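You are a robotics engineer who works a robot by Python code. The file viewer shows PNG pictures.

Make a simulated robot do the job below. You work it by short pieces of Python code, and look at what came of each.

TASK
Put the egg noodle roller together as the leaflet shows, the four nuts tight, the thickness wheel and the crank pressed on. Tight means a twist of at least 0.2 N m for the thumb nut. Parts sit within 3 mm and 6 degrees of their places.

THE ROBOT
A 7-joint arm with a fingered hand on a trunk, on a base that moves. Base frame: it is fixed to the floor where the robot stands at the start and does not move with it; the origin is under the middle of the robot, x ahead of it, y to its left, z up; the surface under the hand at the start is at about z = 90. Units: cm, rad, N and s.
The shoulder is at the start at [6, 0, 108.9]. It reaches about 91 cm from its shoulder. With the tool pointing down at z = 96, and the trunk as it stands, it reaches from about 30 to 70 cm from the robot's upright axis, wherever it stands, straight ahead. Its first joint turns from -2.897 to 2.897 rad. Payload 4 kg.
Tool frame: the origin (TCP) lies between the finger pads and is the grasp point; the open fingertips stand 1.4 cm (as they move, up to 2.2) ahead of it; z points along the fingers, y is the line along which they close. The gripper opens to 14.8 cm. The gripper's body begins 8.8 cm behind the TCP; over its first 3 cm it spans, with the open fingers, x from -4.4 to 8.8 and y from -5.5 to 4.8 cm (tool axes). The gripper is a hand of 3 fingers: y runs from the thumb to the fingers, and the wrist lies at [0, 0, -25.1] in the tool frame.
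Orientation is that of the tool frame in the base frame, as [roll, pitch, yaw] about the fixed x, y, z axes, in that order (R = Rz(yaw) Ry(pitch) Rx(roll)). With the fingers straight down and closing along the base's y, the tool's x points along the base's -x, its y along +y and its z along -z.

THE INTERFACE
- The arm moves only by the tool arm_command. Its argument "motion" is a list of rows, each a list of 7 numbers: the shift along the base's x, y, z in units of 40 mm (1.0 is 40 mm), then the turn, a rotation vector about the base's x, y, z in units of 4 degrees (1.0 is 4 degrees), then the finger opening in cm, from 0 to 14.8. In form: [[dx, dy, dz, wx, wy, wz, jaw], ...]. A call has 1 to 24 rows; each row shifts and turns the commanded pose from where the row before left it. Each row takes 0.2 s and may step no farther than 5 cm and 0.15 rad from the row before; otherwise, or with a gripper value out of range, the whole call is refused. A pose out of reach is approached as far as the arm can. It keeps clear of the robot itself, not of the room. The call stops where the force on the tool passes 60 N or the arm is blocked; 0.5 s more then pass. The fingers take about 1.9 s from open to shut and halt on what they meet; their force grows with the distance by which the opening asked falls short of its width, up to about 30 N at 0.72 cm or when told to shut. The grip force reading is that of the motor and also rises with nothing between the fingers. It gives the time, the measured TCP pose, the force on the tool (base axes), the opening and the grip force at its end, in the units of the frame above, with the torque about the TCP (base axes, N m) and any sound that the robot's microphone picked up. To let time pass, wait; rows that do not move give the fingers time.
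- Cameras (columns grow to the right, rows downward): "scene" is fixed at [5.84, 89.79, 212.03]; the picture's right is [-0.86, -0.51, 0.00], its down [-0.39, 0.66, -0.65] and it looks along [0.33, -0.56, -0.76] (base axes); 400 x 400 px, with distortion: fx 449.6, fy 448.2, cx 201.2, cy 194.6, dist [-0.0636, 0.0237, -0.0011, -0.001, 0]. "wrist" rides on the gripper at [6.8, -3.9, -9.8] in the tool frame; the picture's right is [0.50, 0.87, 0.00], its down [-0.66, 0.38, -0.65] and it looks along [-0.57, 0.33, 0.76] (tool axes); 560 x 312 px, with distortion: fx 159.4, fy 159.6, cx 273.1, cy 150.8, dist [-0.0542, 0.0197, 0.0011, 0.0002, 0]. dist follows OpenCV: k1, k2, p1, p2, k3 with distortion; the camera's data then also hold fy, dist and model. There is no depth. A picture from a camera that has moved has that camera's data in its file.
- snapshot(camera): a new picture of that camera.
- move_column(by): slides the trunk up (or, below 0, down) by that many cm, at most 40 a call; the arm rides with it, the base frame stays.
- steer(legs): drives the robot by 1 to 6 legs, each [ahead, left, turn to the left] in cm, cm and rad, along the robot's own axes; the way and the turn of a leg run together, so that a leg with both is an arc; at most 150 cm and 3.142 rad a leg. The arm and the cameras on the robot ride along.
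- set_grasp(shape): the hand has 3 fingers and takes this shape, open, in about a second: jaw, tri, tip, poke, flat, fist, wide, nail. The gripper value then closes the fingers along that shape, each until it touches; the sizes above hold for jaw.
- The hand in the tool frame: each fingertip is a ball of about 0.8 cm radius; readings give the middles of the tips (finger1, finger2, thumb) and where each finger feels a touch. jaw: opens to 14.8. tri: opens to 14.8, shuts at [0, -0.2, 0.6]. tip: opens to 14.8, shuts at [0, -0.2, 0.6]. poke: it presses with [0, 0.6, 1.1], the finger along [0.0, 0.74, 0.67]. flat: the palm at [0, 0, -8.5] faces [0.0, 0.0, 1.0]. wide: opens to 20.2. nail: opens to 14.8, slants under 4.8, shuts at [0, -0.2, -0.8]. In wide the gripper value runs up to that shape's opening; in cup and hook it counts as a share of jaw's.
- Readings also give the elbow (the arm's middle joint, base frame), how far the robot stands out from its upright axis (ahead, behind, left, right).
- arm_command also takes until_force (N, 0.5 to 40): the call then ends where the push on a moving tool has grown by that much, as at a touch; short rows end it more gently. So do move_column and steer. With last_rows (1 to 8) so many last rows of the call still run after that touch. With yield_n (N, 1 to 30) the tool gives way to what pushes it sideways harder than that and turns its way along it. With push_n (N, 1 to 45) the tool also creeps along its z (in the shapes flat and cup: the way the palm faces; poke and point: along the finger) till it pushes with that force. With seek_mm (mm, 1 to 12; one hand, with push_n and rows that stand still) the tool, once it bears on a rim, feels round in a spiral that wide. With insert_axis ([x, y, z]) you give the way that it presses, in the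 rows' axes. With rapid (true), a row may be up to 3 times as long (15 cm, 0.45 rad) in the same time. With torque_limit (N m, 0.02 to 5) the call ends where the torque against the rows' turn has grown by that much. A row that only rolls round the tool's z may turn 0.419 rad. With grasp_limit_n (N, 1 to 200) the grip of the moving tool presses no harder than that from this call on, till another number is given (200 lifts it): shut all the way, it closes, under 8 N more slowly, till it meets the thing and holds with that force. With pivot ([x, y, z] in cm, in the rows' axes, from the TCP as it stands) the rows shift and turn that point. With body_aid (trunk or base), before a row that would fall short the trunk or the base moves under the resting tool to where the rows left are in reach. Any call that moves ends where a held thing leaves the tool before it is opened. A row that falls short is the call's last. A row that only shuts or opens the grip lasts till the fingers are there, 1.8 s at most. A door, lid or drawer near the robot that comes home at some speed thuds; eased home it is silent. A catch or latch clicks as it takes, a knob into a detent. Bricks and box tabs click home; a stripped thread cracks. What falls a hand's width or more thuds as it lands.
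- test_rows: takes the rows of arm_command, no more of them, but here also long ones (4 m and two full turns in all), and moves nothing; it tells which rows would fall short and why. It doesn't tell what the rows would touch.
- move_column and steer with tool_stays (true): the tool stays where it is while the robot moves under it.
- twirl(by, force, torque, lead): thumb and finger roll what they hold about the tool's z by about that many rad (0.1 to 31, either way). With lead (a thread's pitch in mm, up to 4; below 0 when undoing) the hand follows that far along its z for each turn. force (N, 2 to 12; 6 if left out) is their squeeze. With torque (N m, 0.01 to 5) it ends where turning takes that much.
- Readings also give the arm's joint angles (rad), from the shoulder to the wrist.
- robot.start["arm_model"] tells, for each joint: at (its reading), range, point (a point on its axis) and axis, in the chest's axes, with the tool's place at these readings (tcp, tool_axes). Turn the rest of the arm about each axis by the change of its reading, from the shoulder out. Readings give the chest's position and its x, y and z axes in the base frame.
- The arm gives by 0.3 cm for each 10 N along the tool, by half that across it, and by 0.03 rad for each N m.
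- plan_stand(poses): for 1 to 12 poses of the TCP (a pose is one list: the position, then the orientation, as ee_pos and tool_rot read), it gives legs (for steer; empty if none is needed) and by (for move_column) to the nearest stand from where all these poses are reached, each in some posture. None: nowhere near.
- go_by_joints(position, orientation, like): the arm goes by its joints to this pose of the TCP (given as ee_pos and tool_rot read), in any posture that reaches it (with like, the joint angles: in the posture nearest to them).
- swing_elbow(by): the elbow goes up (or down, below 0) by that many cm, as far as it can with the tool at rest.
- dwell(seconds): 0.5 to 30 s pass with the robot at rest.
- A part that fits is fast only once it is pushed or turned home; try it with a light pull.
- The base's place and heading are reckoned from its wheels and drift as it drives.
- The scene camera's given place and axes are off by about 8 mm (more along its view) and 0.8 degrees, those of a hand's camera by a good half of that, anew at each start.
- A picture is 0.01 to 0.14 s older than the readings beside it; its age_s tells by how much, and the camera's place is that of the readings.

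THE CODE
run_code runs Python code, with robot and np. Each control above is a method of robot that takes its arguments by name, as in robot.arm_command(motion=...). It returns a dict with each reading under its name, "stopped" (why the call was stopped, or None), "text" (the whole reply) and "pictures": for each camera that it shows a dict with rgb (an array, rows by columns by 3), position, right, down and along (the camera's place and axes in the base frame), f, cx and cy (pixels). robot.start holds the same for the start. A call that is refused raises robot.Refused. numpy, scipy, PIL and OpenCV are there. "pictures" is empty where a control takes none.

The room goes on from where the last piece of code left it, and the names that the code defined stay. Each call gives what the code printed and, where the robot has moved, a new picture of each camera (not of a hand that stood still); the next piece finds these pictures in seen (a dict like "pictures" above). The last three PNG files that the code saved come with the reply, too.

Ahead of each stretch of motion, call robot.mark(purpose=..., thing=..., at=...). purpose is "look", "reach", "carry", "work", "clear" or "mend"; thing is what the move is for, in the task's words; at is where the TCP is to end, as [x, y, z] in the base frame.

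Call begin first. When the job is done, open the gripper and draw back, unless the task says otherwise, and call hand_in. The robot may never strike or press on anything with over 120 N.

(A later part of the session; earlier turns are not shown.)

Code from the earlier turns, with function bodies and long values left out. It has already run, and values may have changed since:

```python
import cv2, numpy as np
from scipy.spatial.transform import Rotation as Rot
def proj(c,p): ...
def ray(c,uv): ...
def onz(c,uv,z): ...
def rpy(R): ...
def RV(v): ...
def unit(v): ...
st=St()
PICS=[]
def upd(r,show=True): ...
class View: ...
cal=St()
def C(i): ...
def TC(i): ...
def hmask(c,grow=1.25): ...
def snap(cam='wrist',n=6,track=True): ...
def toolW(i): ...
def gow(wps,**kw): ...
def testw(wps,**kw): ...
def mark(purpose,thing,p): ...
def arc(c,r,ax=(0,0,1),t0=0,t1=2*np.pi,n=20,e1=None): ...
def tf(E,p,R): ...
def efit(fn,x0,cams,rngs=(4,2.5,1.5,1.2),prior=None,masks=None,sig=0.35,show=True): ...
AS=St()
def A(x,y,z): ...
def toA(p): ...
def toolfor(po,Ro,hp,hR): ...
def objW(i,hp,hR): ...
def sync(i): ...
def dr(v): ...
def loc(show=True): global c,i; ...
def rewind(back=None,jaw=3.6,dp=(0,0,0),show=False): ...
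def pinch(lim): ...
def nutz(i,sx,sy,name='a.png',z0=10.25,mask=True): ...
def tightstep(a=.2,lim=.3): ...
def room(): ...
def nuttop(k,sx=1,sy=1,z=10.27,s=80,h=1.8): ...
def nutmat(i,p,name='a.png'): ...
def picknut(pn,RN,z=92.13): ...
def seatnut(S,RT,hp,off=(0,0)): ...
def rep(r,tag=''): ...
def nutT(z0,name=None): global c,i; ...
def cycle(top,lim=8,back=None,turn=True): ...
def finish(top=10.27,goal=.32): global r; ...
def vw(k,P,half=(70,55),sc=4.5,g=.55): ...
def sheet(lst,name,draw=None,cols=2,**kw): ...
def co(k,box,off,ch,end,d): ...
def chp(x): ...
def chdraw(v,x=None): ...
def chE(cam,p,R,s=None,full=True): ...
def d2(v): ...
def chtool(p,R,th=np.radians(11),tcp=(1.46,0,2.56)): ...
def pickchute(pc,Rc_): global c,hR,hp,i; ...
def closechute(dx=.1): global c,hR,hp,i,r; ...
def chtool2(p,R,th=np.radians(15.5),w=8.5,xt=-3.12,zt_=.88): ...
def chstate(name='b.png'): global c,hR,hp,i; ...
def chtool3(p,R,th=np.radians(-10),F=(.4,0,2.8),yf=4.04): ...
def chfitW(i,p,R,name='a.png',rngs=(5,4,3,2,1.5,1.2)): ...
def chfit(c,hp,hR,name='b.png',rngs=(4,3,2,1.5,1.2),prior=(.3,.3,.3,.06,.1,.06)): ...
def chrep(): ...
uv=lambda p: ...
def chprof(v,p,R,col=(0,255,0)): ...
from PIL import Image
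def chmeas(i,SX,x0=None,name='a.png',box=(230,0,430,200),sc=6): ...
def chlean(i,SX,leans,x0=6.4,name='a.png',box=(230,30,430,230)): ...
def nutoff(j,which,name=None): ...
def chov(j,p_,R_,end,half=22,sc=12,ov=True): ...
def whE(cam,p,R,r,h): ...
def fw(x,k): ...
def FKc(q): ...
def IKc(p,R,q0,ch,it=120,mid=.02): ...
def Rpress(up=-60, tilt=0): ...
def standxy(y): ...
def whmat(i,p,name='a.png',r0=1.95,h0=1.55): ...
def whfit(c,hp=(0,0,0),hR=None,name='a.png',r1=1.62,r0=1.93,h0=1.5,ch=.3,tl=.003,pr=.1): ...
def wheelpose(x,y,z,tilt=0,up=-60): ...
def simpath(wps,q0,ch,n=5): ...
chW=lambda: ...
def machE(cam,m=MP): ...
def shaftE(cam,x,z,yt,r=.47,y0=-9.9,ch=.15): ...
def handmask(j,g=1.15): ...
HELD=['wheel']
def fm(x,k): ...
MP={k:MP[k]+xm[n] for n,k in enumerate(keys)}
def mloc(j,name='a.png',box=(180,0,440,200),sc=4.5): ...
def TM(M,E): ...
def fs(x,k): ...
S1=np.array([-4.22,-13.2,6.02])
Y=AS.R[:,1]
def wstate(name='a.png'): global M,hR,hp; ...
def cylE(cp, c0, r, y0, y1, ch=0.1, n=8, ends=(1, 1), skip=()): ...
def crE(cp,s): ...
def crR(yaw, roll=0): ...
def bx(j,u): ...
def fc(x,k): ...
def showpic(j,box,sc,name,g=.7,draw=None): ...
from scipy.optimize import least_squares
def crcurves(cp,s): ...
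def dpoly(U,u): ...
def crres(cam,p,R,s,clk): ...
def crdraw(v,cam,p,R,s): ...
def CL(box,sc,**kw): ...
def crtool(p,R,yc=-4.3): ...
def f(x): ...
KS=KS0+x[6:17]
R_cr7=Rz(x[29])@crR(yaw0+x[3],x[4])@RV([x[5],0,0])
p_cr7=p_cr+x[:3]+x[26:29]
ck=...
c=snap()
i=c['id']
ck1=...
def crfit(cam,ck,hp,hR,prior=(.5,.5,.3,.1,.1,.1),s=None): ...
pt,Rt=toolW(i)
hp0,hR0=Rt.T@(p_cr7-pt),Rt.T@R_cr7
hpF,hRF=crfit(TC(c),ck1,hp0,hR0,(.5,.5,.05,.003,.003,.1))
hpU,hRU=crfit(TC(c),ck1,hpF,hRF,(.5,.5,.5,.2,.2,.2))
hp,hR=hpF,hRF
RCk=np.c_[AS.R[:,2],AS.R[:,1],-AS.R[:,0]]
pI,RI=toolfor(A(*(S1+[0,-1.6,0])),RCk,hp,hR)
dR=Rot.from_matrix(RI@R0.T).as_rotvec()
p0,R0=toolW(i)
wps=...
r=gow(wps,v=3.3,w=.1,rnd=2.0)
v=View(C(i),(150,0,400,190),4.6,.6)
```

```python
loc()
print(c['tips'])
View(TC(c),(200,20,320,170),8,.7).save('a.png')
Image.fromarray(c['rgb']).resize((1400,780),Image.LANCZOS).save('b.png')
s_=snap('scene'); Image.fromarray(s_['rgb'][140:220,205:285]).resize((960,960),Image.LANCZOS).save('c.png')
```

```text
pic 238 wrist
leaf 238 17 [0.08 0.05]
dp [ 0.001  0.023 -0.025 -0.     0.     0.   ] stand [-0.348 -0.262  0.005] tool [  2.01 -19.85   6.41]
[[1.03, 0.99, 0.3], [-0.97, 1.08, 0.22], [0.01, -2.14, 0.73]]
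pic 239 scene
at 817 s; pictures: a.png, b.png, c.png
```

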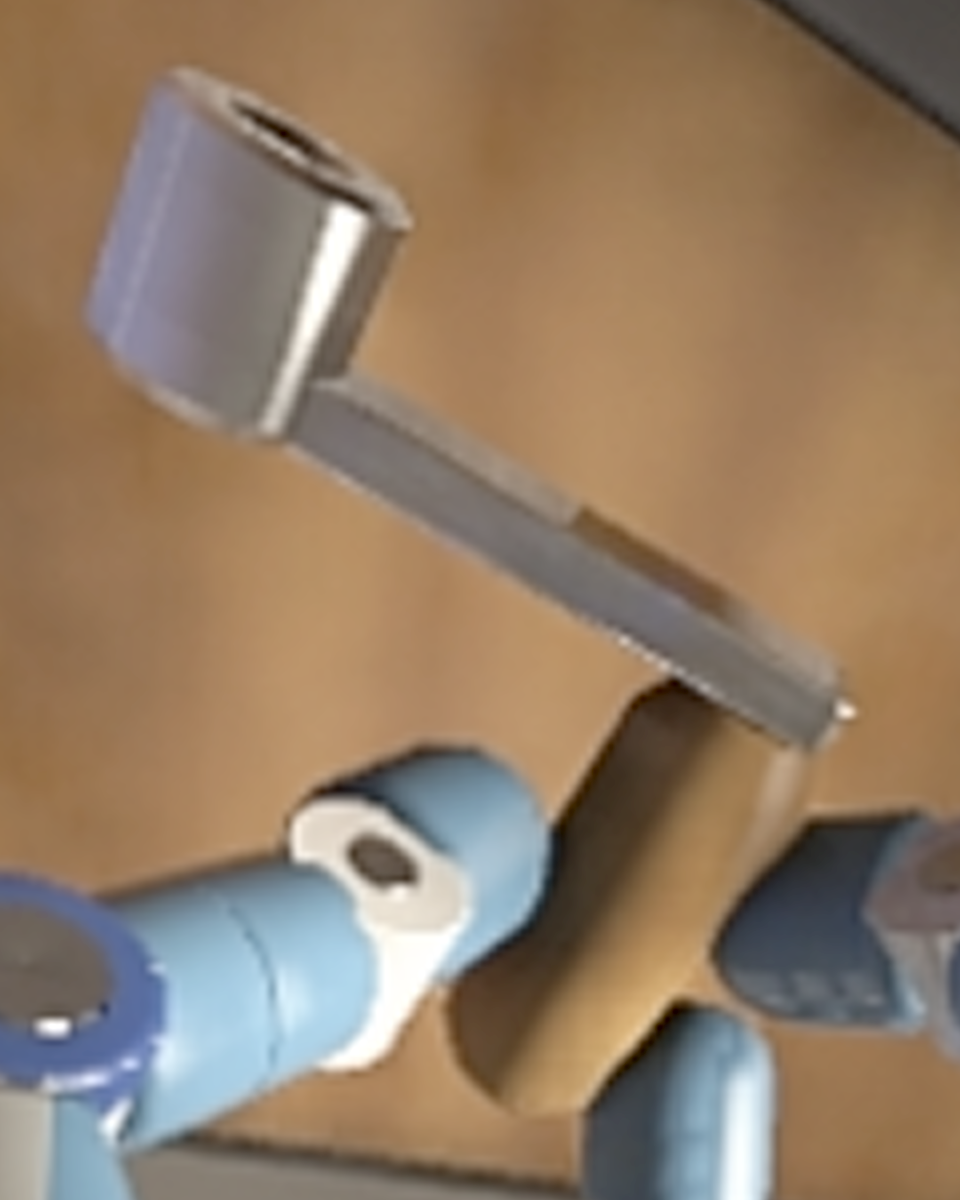

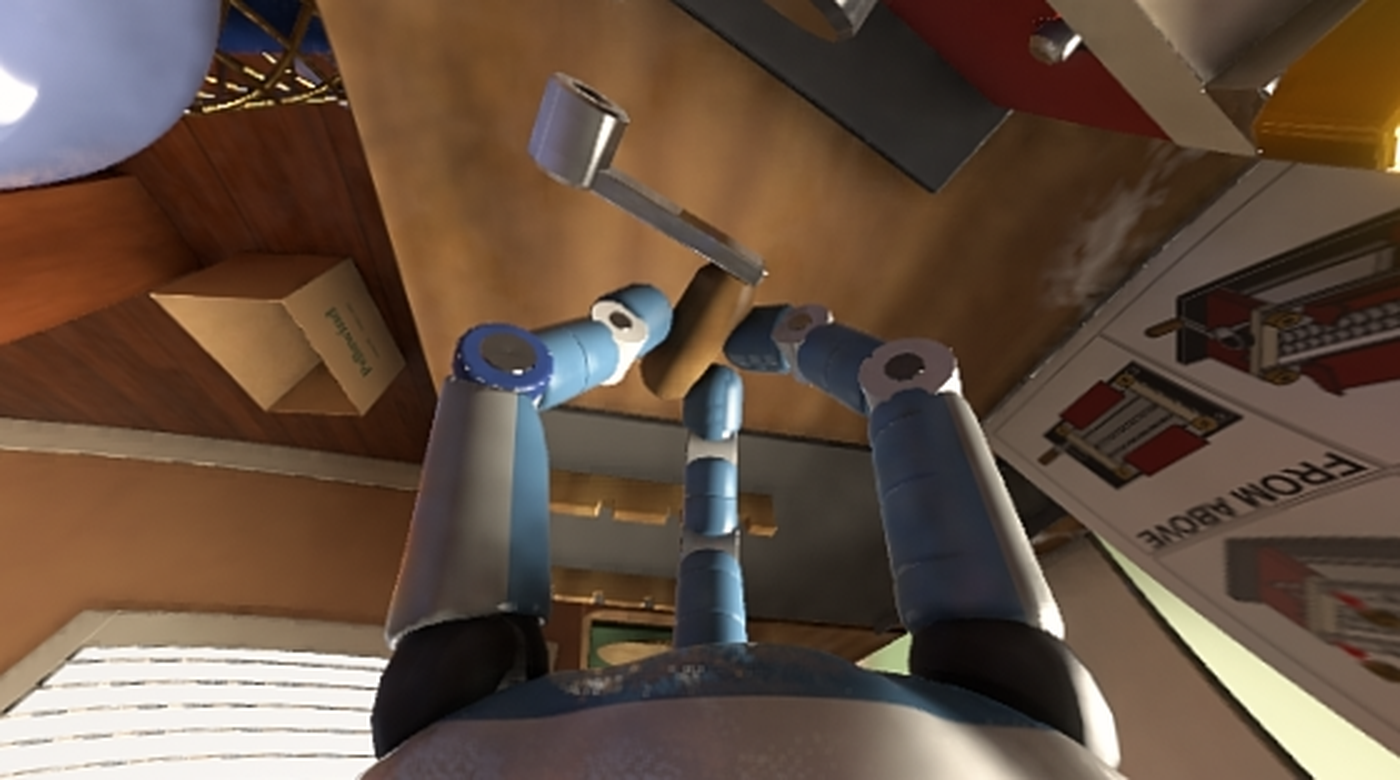

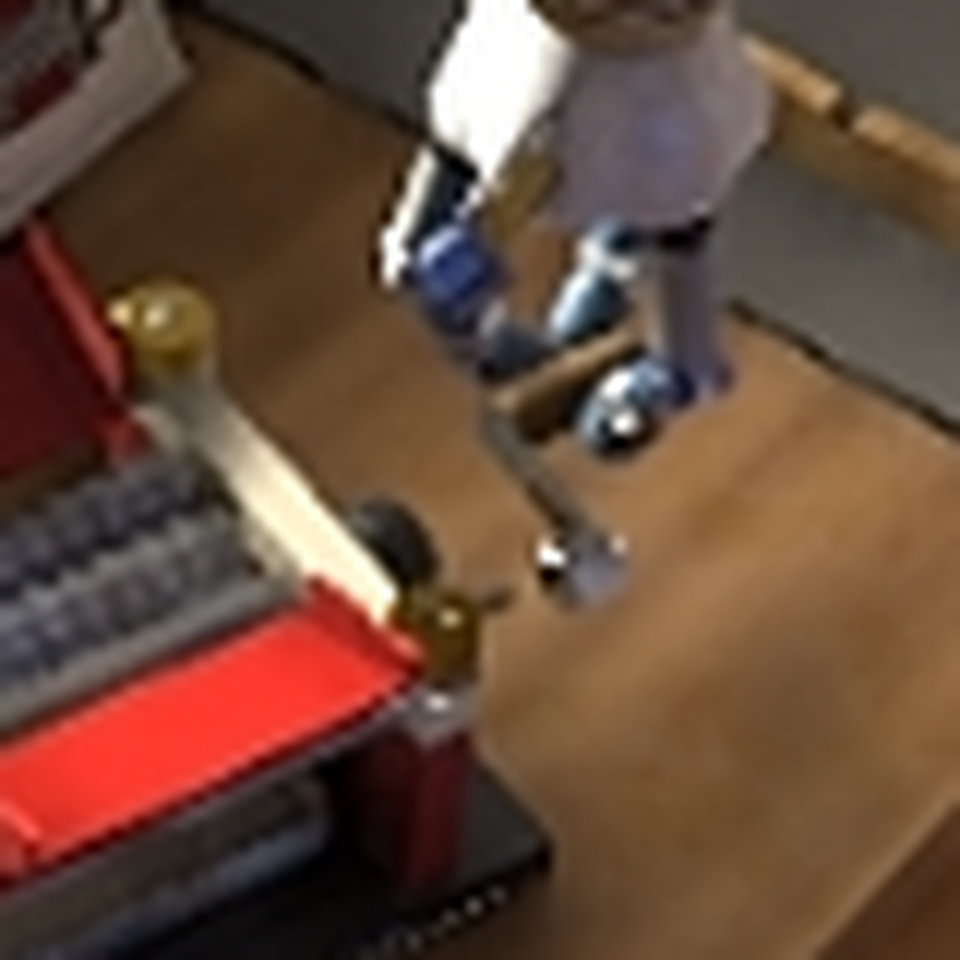

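```python
ck2=CL((200,20),8,hm=[(162,82),(185,67),(260,97),(340,148),(395,190),(412,222),(380,217),(310,183),(235,135)],hs=[(150,105),(90,305),(403,245),(352,368)],hc=[(95,335),(160,395),(250,437)],ai=[(320,385),(570,527),(835,705)],ao=[(290,447),(550,598),(810,750)],abi=[(360,377),(585,505),(740,600)],ds=[(625,715),(555,835),(447,1000),(805,805),(735,905),(660,1025)],dc=[(452,1045),(490,1095),(530,1113)],P1=[(848,712)])
hp2,hR2=crfit(TC(c),ck2,hpF,hRF,(.5,.5,1,.3,.3,.2)); print(hp2.round(2),'axis',hR2[:,1].round(3),'arm',hR2[:,2].round(3),'handle',(hp2+hR2@[0,-4.4,-KS[5]]).round(2))
crdraw(View(TC(c),(200,20,320,170),8,.7),TC(c),hp2,hR2,KS).save('a.png')
v=View(C(i),(250,0,560,110),5,.6); v.dots(machE(C(i),MP)); v.dots(arc(A(-1.52,-11.45,5.9),1.775,ax=Y,n=50));v.dots(arc(A(4.03,-9.75,5.98),.35,ax=Y,n=20)); v.save('b.png')
```

```text
fit [ 0.082  0.105  0.677 -0.081 -0.022  0.015] sd [0.016 0.015 0.06  0.017 0.009 0.004] med 0.25
[ 4.63 -5.93  1.11] axis [ 1.    -0.005  0.02 ] arm [-0.006 -0.996  0.09 ] handle [ 0.27 -0.55  0.54]
at 817 s; pictures: a.png, b.png
```

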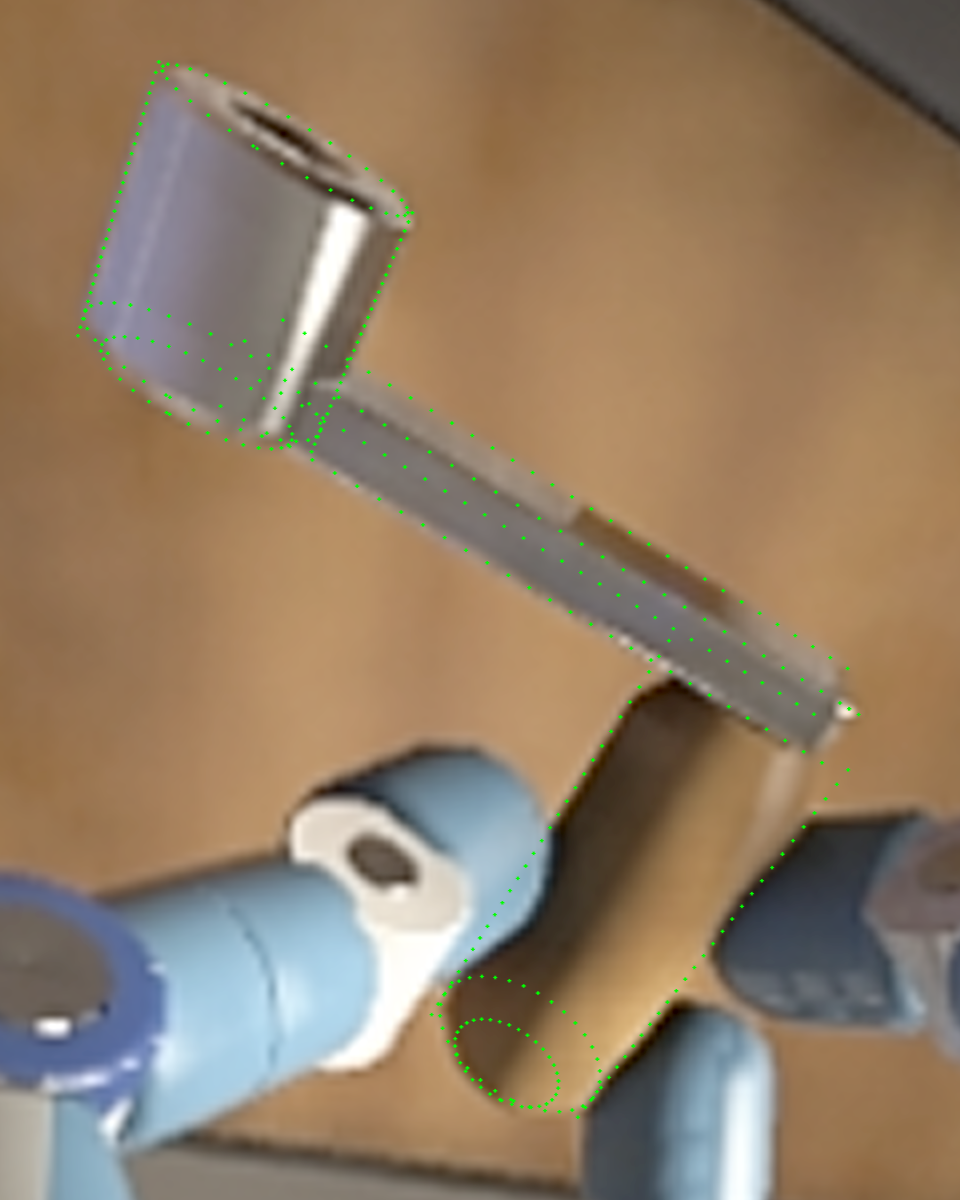

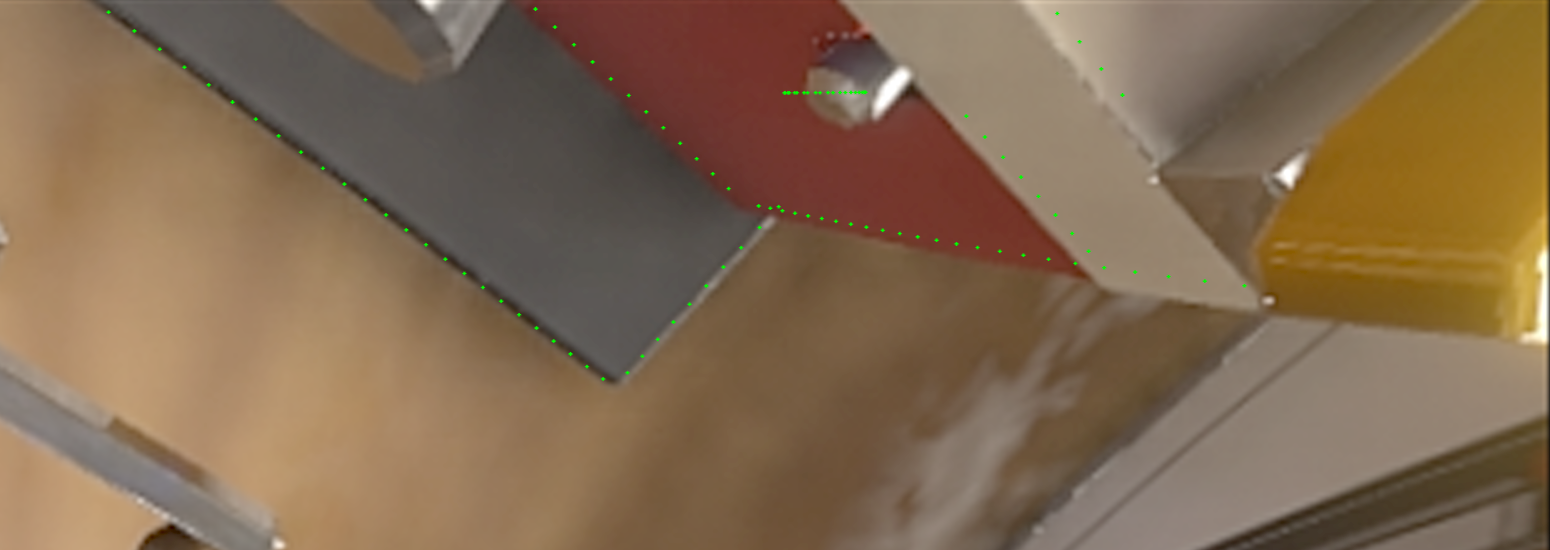

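```python
hp,hR=hp2,hR2
def mloc2(j,name='b.png',box=(250,0,560,140),sc=5):
    cj=C(j); E0=machE(cj,MP); o=toolW(j)[0]; E0=np.c_[E0[:,:3]-o,E0[:,3:]]; oa=toA(o)
    fn=lambda x,k:tf(E0,o+AS.R@x[:3],AS.R@RV(x[3:])@AS.R.T)
    x=efit(fn,np.zeros(6),[cj],masks=[hmask(PICS[j],1.15)],rngs=(6,4,3,2,1.5,1.2),prior=(.3,.3,.12,.003,.003,.005))
    if name: View(cj,box,sc,g=.6).dots(fn(x,0)).save(name)
    return lambda q:o+AS.R@(x[:3]+RV(x[3:])@(np.array(q)-oa))
M=mloc2(i); print(toA(M(S1)).round(2))
def crtarget(pm,hp,hR,R0):
    a=R0@hR[:,1]; R_=RV(np.cross(a,Y))@R0; return pm-R_@hp,R_
sync(i); p0,R0=toolW(i)
pI,RI=crtarget(M(S1+[0,-.6,0]),hp,hR,R0); print(AS.R.T@(pI-p0))
r=gow([(pI-.6*Y,RI),(pI,RI)],v=.6,ease=False,until_force=3.2); print(r['fingertips'])
loc(); M=mloc2(i)
v=View(C(i),(200,0,320,150),8,.7); crdraw(v,C(i),*objW(i,hp,hR),KS); v.dots(TM(M,shaftE(C(i),S1[0],S1[2],S1[1],r=.43))); v.save('a.png')
View(C(i),(200,0,320,150),8,.7).save('c.png')
```

```text
fit [ 0.1162 -0.0094 -0.1016 -0.0053  0.0049 -0.0049] sd [0.048 0.013 0.025 0.001 0.003 0.001] n 79 med px 0.19
[ -4.07 -13.18   5.91]
[-0.16739948  1.38349855  0.45606175]
t 818.4 pos [43.85, -11.12, 98.62] rot [-3.133, -0.022, 1.068] F [-0.6, 0.6, 0.5] T [-0.06, 0.01, 0.0] w 2.3 g 6.3 stop None
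   | touch: [[0.99, 0.42, 0.52], [-1.01, 0.4, 0.43], [0.03, -1.55, 0.74]]
   | joints allow a turn about the tool's z of: [3.84, -3.142]
[[1.03, 0.99, 0.3], [-0.97, 1.08, 0.22], [0.01, -2.14, 0.73]]
pic 240 wrist
leaf 240 21 [ 0.16 -0.11]
dp [-0.031 -0.049 -0.004  0.001 -0.    -0.001] stand [-0.385 -0.224  0.005] tool [  1.98 -18.31   6.86]
fit [ 0.1962 -0.0386 -0.2712 -0.0027  0.0023 -0.0037] sd [0.043 0.009 0.028 0.001 0.003 0.001] n 105 med px 0.18
at 818 s; pictures: scene, wrist, b.png, a.png, c.png
```

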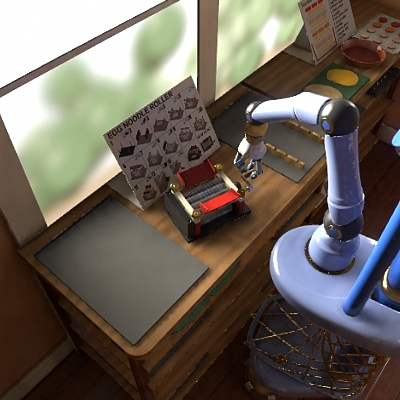

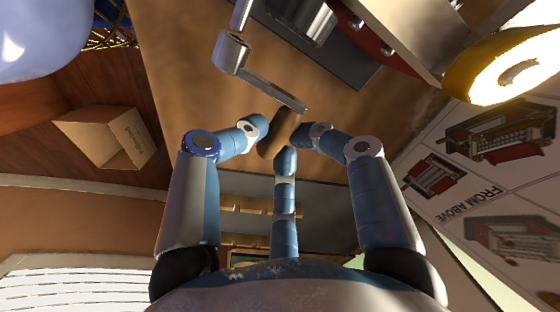

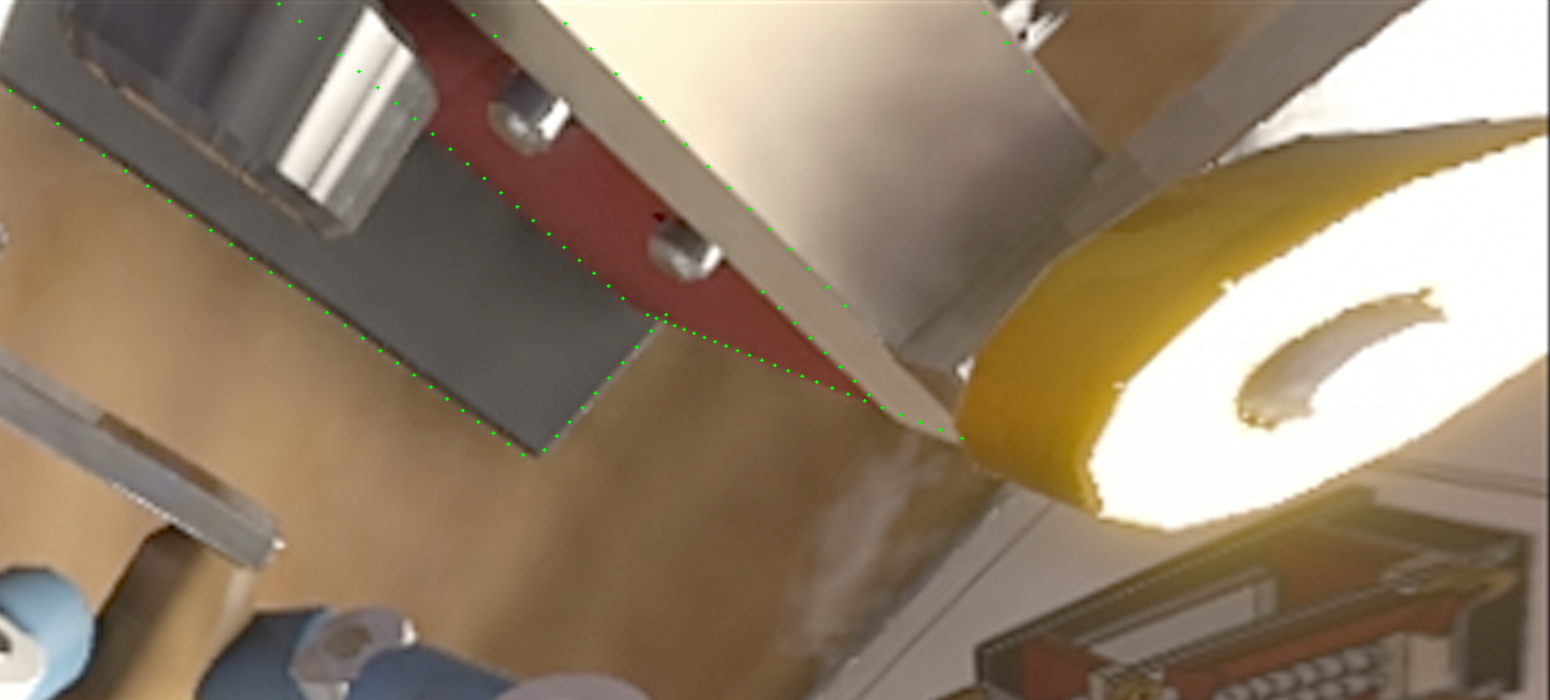

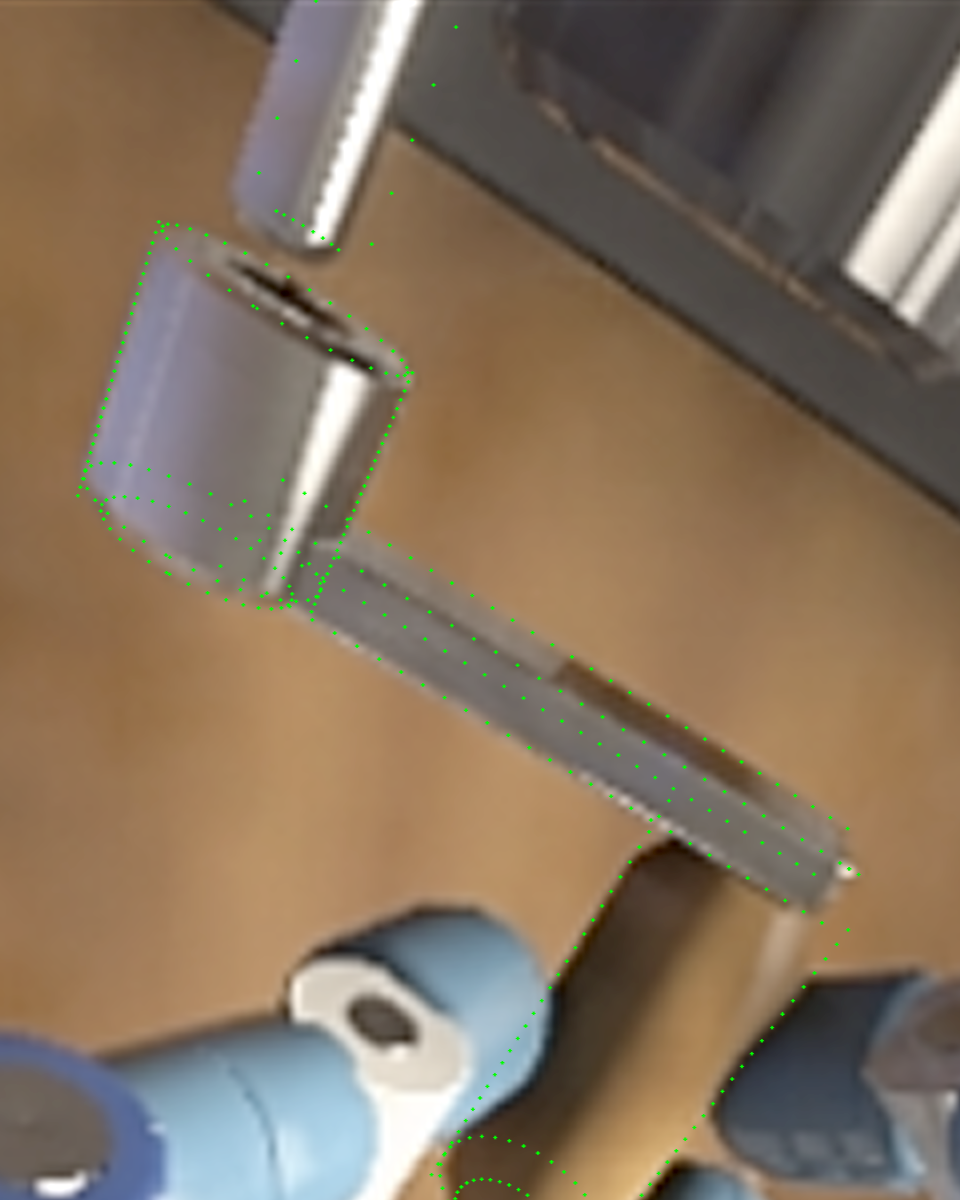

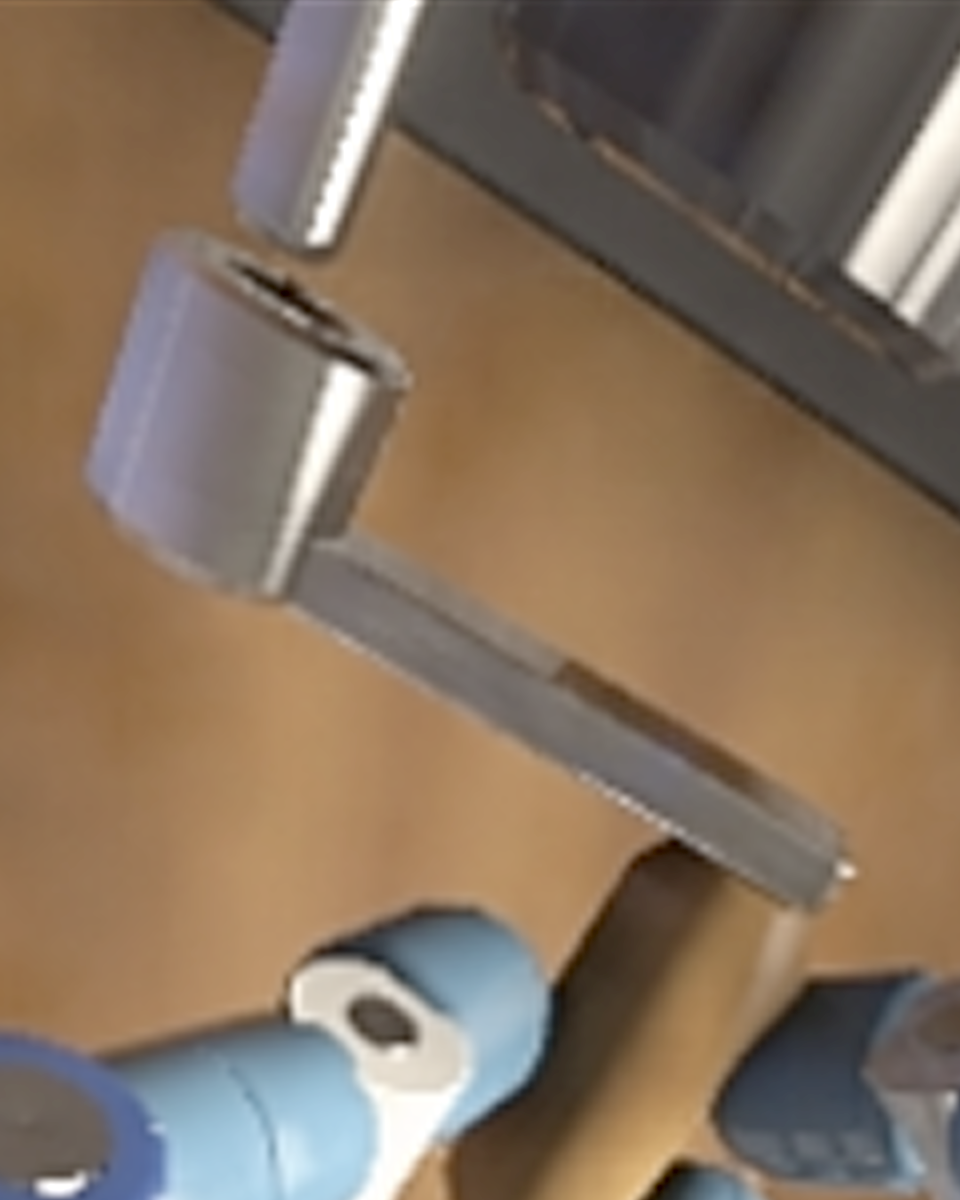

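```python
pm,Rm=objW(i,hp,hR); print('mouth',toA(pm).round(2),(AS.R.T@Rm[:,1]).round(3),'by reading',(st.p+st.R@hp).round(2))
def cyl_from_sil(cam,L,Rr,z):
    # axis = bisector plane of the two tangent planes, cut at height z
    n1=unit(np.cross(ray(cam,L[0])[0],ray(cam,L[1])[0])); n2=unit(np.cross(ray(cam,Rr[0])[0],ray(cam,Rr[1])[0]))
    if n1@n2<0: n2=-n2
    n=unit(n1+n2); cp=toA(cam['position']); nA=AS.R.T@n; o=[]
    for y in(-13.2,-11.5):
        x=cp[0]-(nA[1]*(y-cp[1])+nA[2]*(z-cp[2]))/nA[0]; o.append((round(x,2),y,round(abs(n1@(A(x,y,z)-cam['position'])),3)))
    return o
k=CL((200,0),8,L=[(233,185),(288,0)],R=[(342,235),(428,0)],t=[(283,246)])
print(cyl_from_sil(C(i),k['L'],k['R'],toA(pm)[2]), toA(onz(C(i),k['t'][0],pm[2]+.25)).round(2))
```

```text
mouth [ -3.94 -13.62   5.91] [0.001 1.    0.003] by reading [40.89 -4.18 97.66]
[(np.float64(-4.18), -13.2, np.float64(0.386)), (np.float64(-4.2), -11.5, np.float64(0.4))] [ -4.1  -13.31   6.16]
at 818 s; pictures: none, as the robot has not moved
```

```python
sync(i); p0,R0=toolW(i); X_=AS.R[:,0]
mark('work','crank',p0-.24*X_+1.5*Y)
r=gow([(p0-.24*X_,R0),(p0-.24*X_+.9*Y,R0)],v=.15,ease=False,until_force=3.2,hold=2); print(r['fingertips'])
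def crshow():
    loc()
    v=View(C(i),(200,0,320,150),8,.7); crdraw(v,C(i),*objW(i,hp,hR),KS); v.save('a.png')
    pm,Rm=objW(i,hp,hR); print('mouth if rigid',toA(pm).round(2),'F',(AS.R.T@np.array(st.r.get('mean force',st.r['force']))).round(1))
crshow()
```

```text
t 820.6 pos [44.2, -10.26, 98.65] rot [-3.132, -0.024, 1.066] F [0.4, -1.8, 0.3] T [-0.02, 0.02, 0.1] w 2.01 g 9.3 stop None
   | mean force: [-0.47, -1.91, -0.44]
   | touch: [[0.92, 0.45, 1.0], [-0.88, 0.67, 0.78], [-0.02, -1.36, 0.55]]
   | joints allow a turn about the tool's z of: [3.84, -3.316]
[[0.86, 0.94, 0.26], [-0.94, 1.03, 0.26], [-0.01, -1.74, 0.57]]
pic 241 wrist
leaf 241 22 [ 0.02 -0.09]
dp [-0.014  0.011  0.059  0.    -0.001  0.   ] stand [-0.38  -0.24   0.004] tool [  1.8  -17.37   6.85]
mouth if rigid [ -4.11 -12.68   5.89] F [ 0.5 -1.9 -0.4]
at 821 s; pictures: scene, wrist, a.png
```

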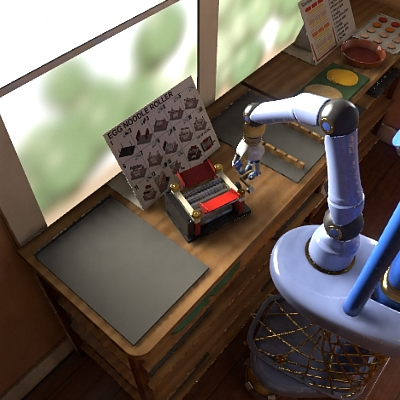

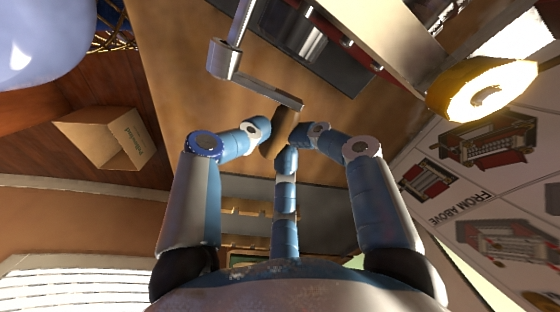

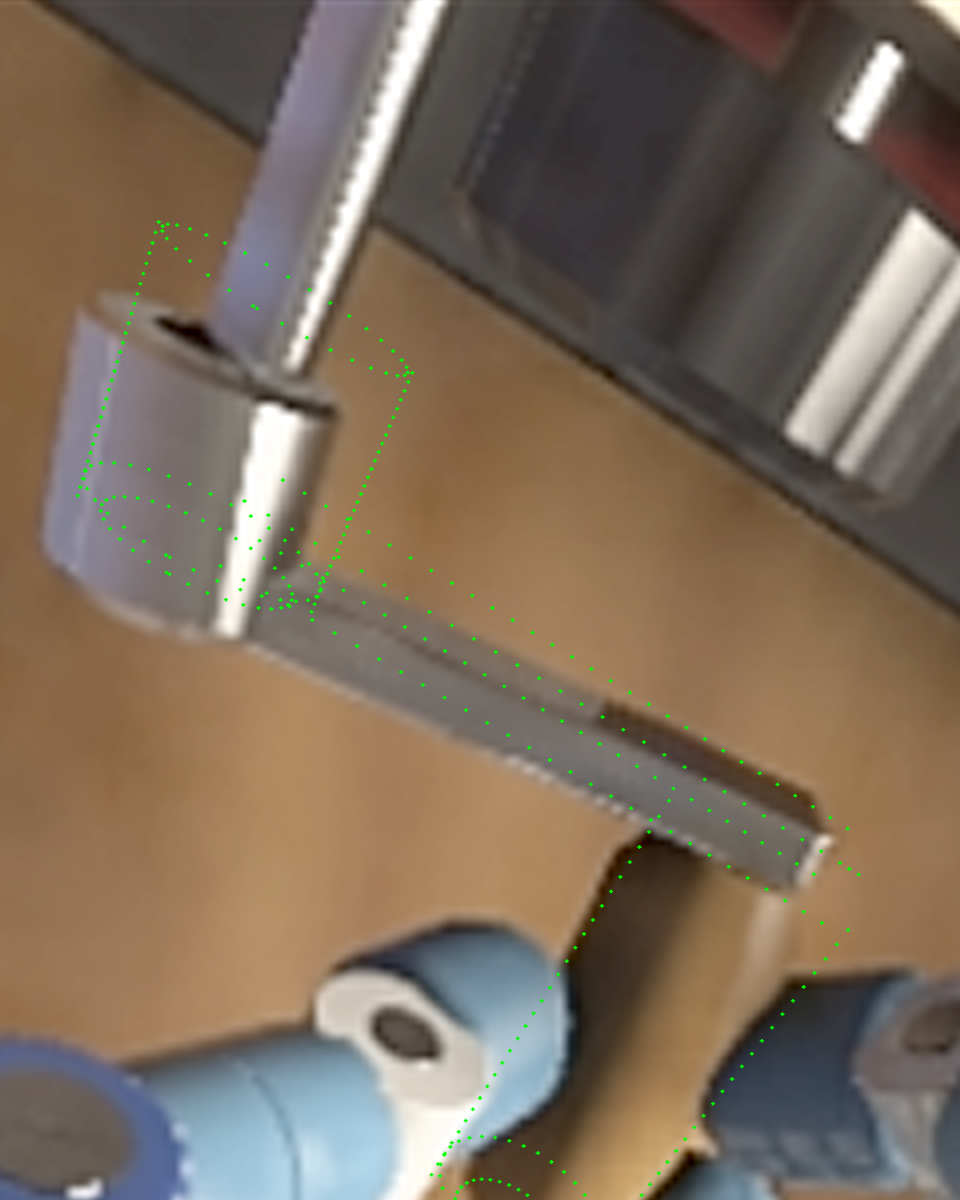

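```python
View(TC(c),(200,20,320,170),8,.7).save('a.png')
View(TC(c),(203,25,253,65),24,.7).save('b.png')
s_=snap('scene'); Image.fromarray(s_['rgb'][160:210,220:270]).resize((1000,1000),Image.LANCZOS).save('c.png')
```

```text
pic 242 scene
at 821 s; pictures: a.png, b.png, c.png
```

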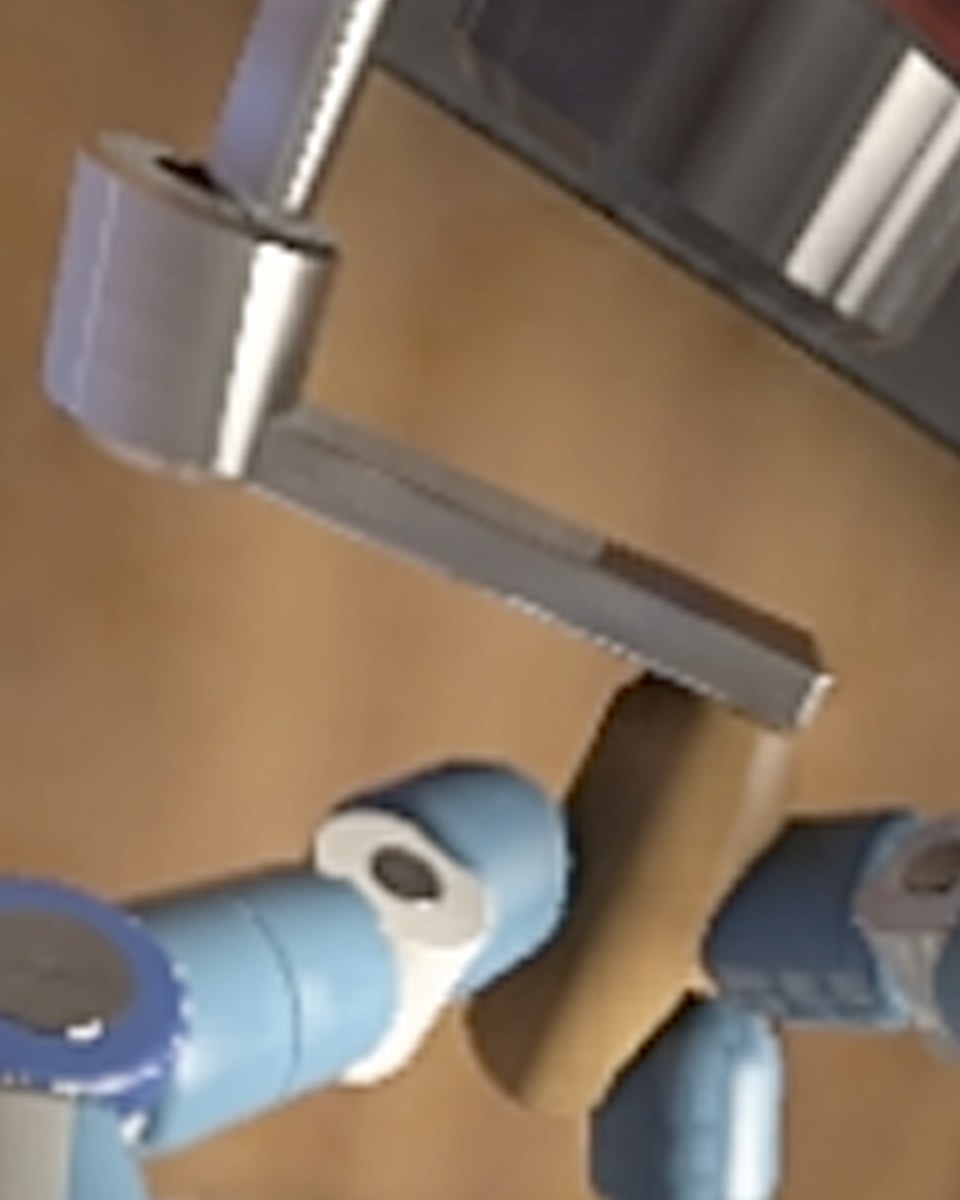

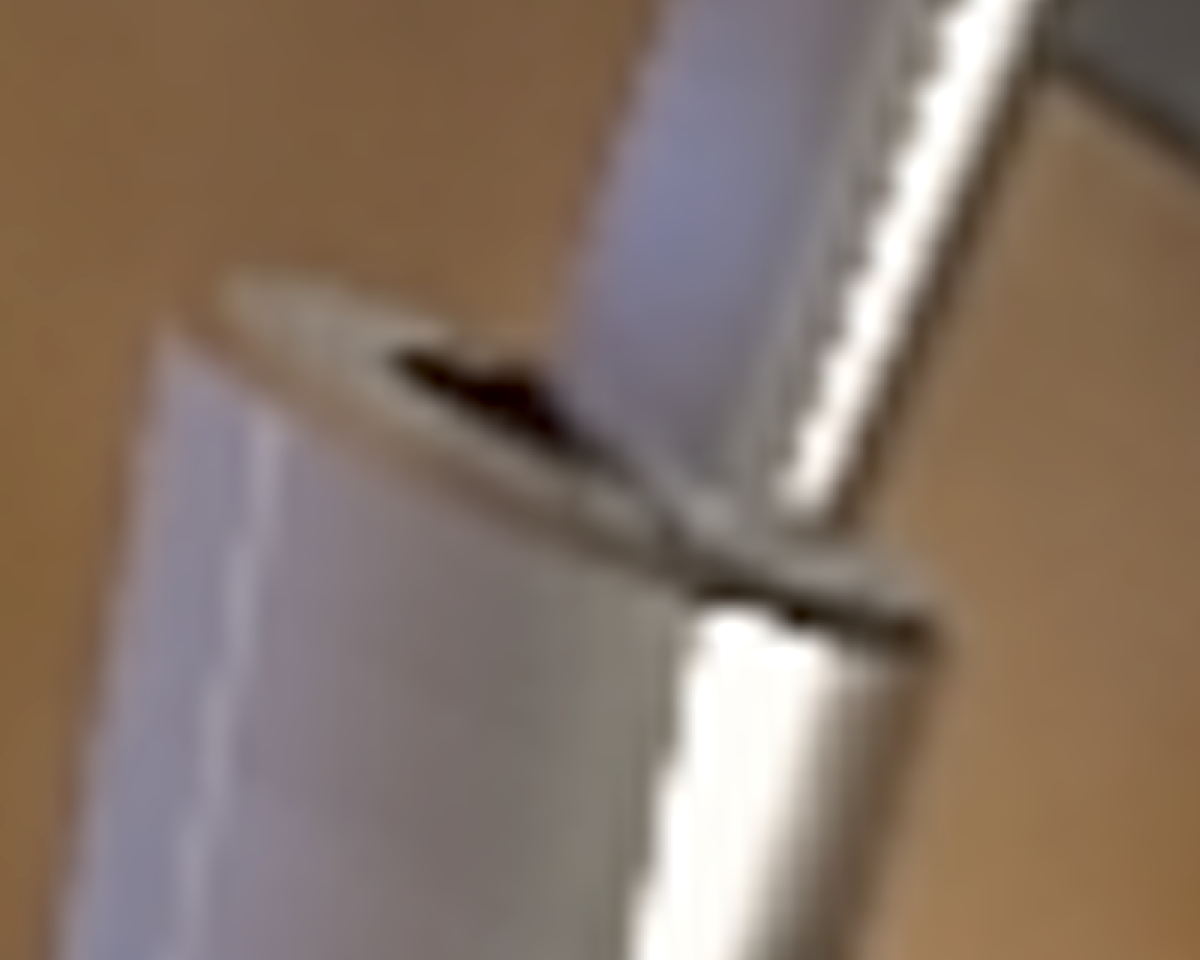

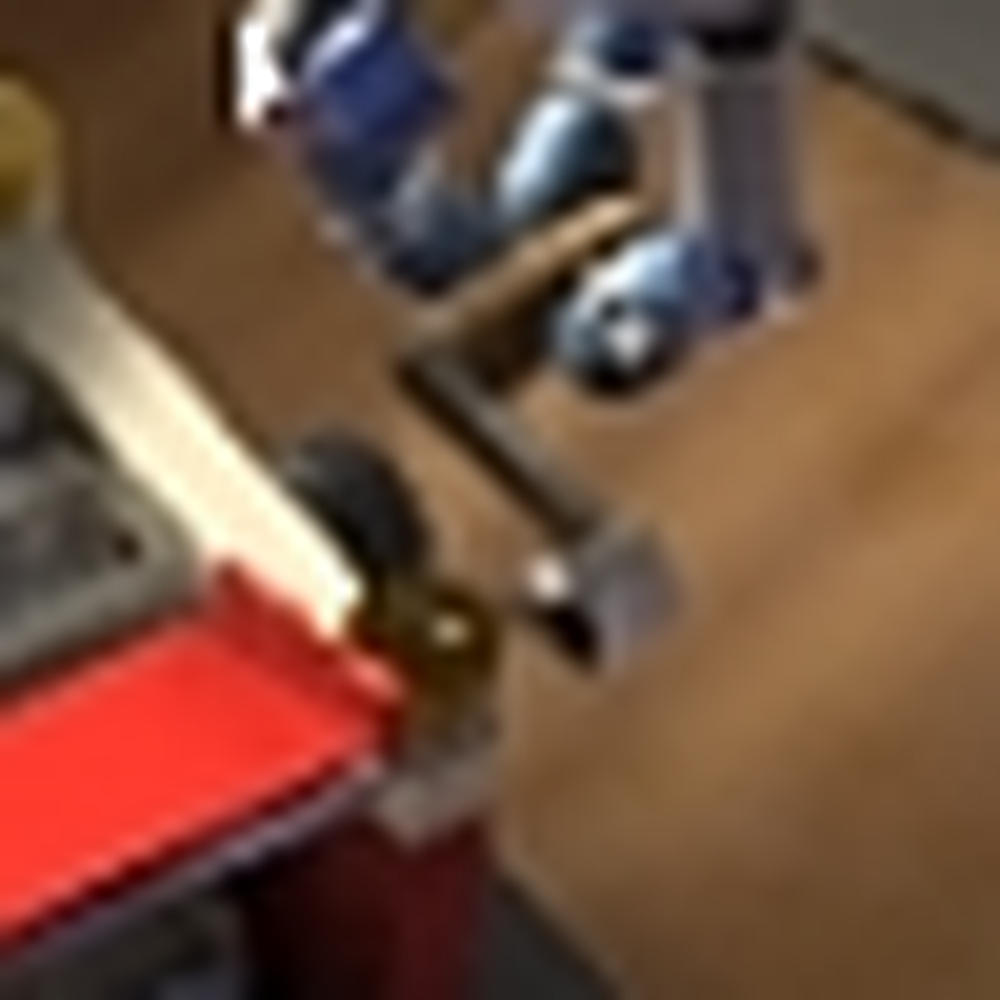

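```python
ck3=CL((200,20),8,hm=[(80,148),(105,131),(160,140),(300,208),(338,243),(300,250),(220,222),(130,185)],hs=[(72,175),(43,370),(332,275),(298,400)],hc=[(50,400),(120,448),(200,476)],ai=[(290,428),(600,560),(800,668)],ao=[(255,482),(520,602),(790,728)],abi=[(320,412),(600,541),(800,632)],ds=[(608,720),(568,815),(470,1012),(793,790),(720,925),(650,1040)],dc=[(472,1045),(510,1095),(550,1115)],P1=[(828,680)])
hp3,hR3=crfit(TC(c),ck3,hp2,hR2,(.8,.8,1,.3,.3,.3)); print(hp3.round(2),'axis',hR3[:,1].round(3),'arm',hR3[:,2].round(3),'handle',(hp3+hR3@[0,-4.4,-KS[5]]).round(2))
print('mouth',toA(objW(i,hp3,hR3)[0]).round(2))
k=CL((200,20),8,L=[(213,150),(263,0)],R=[(310,205),(398,0)])
print(cyl_from_sil(C(i),k['L'],k['R'],6.0))
# cutter tips in the side views and from above
ims=[]
for j in(228,232,240,241):
    u=proj(C(j),A(2.7,-9.7,6)).astype(int); v=View(C(j),(u[0]-35,u[1]-25,u[0]+35,u[1]+25),11,.7)
    Mj=mloc(j,None) if j<233 else (lambda q:A(*q))
    for x_ in(1.43,4.03): v.dots(TM(Mj,shaftE(C(j),x_,5.98,-9.9,r=.4,y0=-9.4)))
    ims.append(v.im)
Image.fromarray(np.vstack([np.hstack(ims[:2]),np.hstack(ims[2:])])).save('a.png')
```

```text
fit [-0.588 -0.421  0.106  0.002 -0.012 -0.113] sd [0.019 0.015 0.056 0.018 0.011 0.006] med 0.32
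[ 4.05 -6.35  1.22] axis [ 0.993 -0.117  0.031] arm [-0.119 -0.989  0.087] handle [ 0.32 -0.52  0.61]
mouth [ -4.54 -13.27   5.77]
[(np.float64(-4.23), -13.2, np.float64(0.368)), (np.float64(-4.18), -11.5, np.float64(0.401))]
fit [ 0.0518 -0.011   0.0813  0.004   0.0053  0.005 ] sd [0.016 0.016 0.008 0.003 0.002 0.003] n 147 med px 0.16
fit [ 0.0809 -0.0076  0.0131  0.0039  0.0021  0.0099] sd [0.015 0.012 0.007 0.003 0.002 0.003] n 143 med px 0.12
at 821 s; pictures: a.png
```

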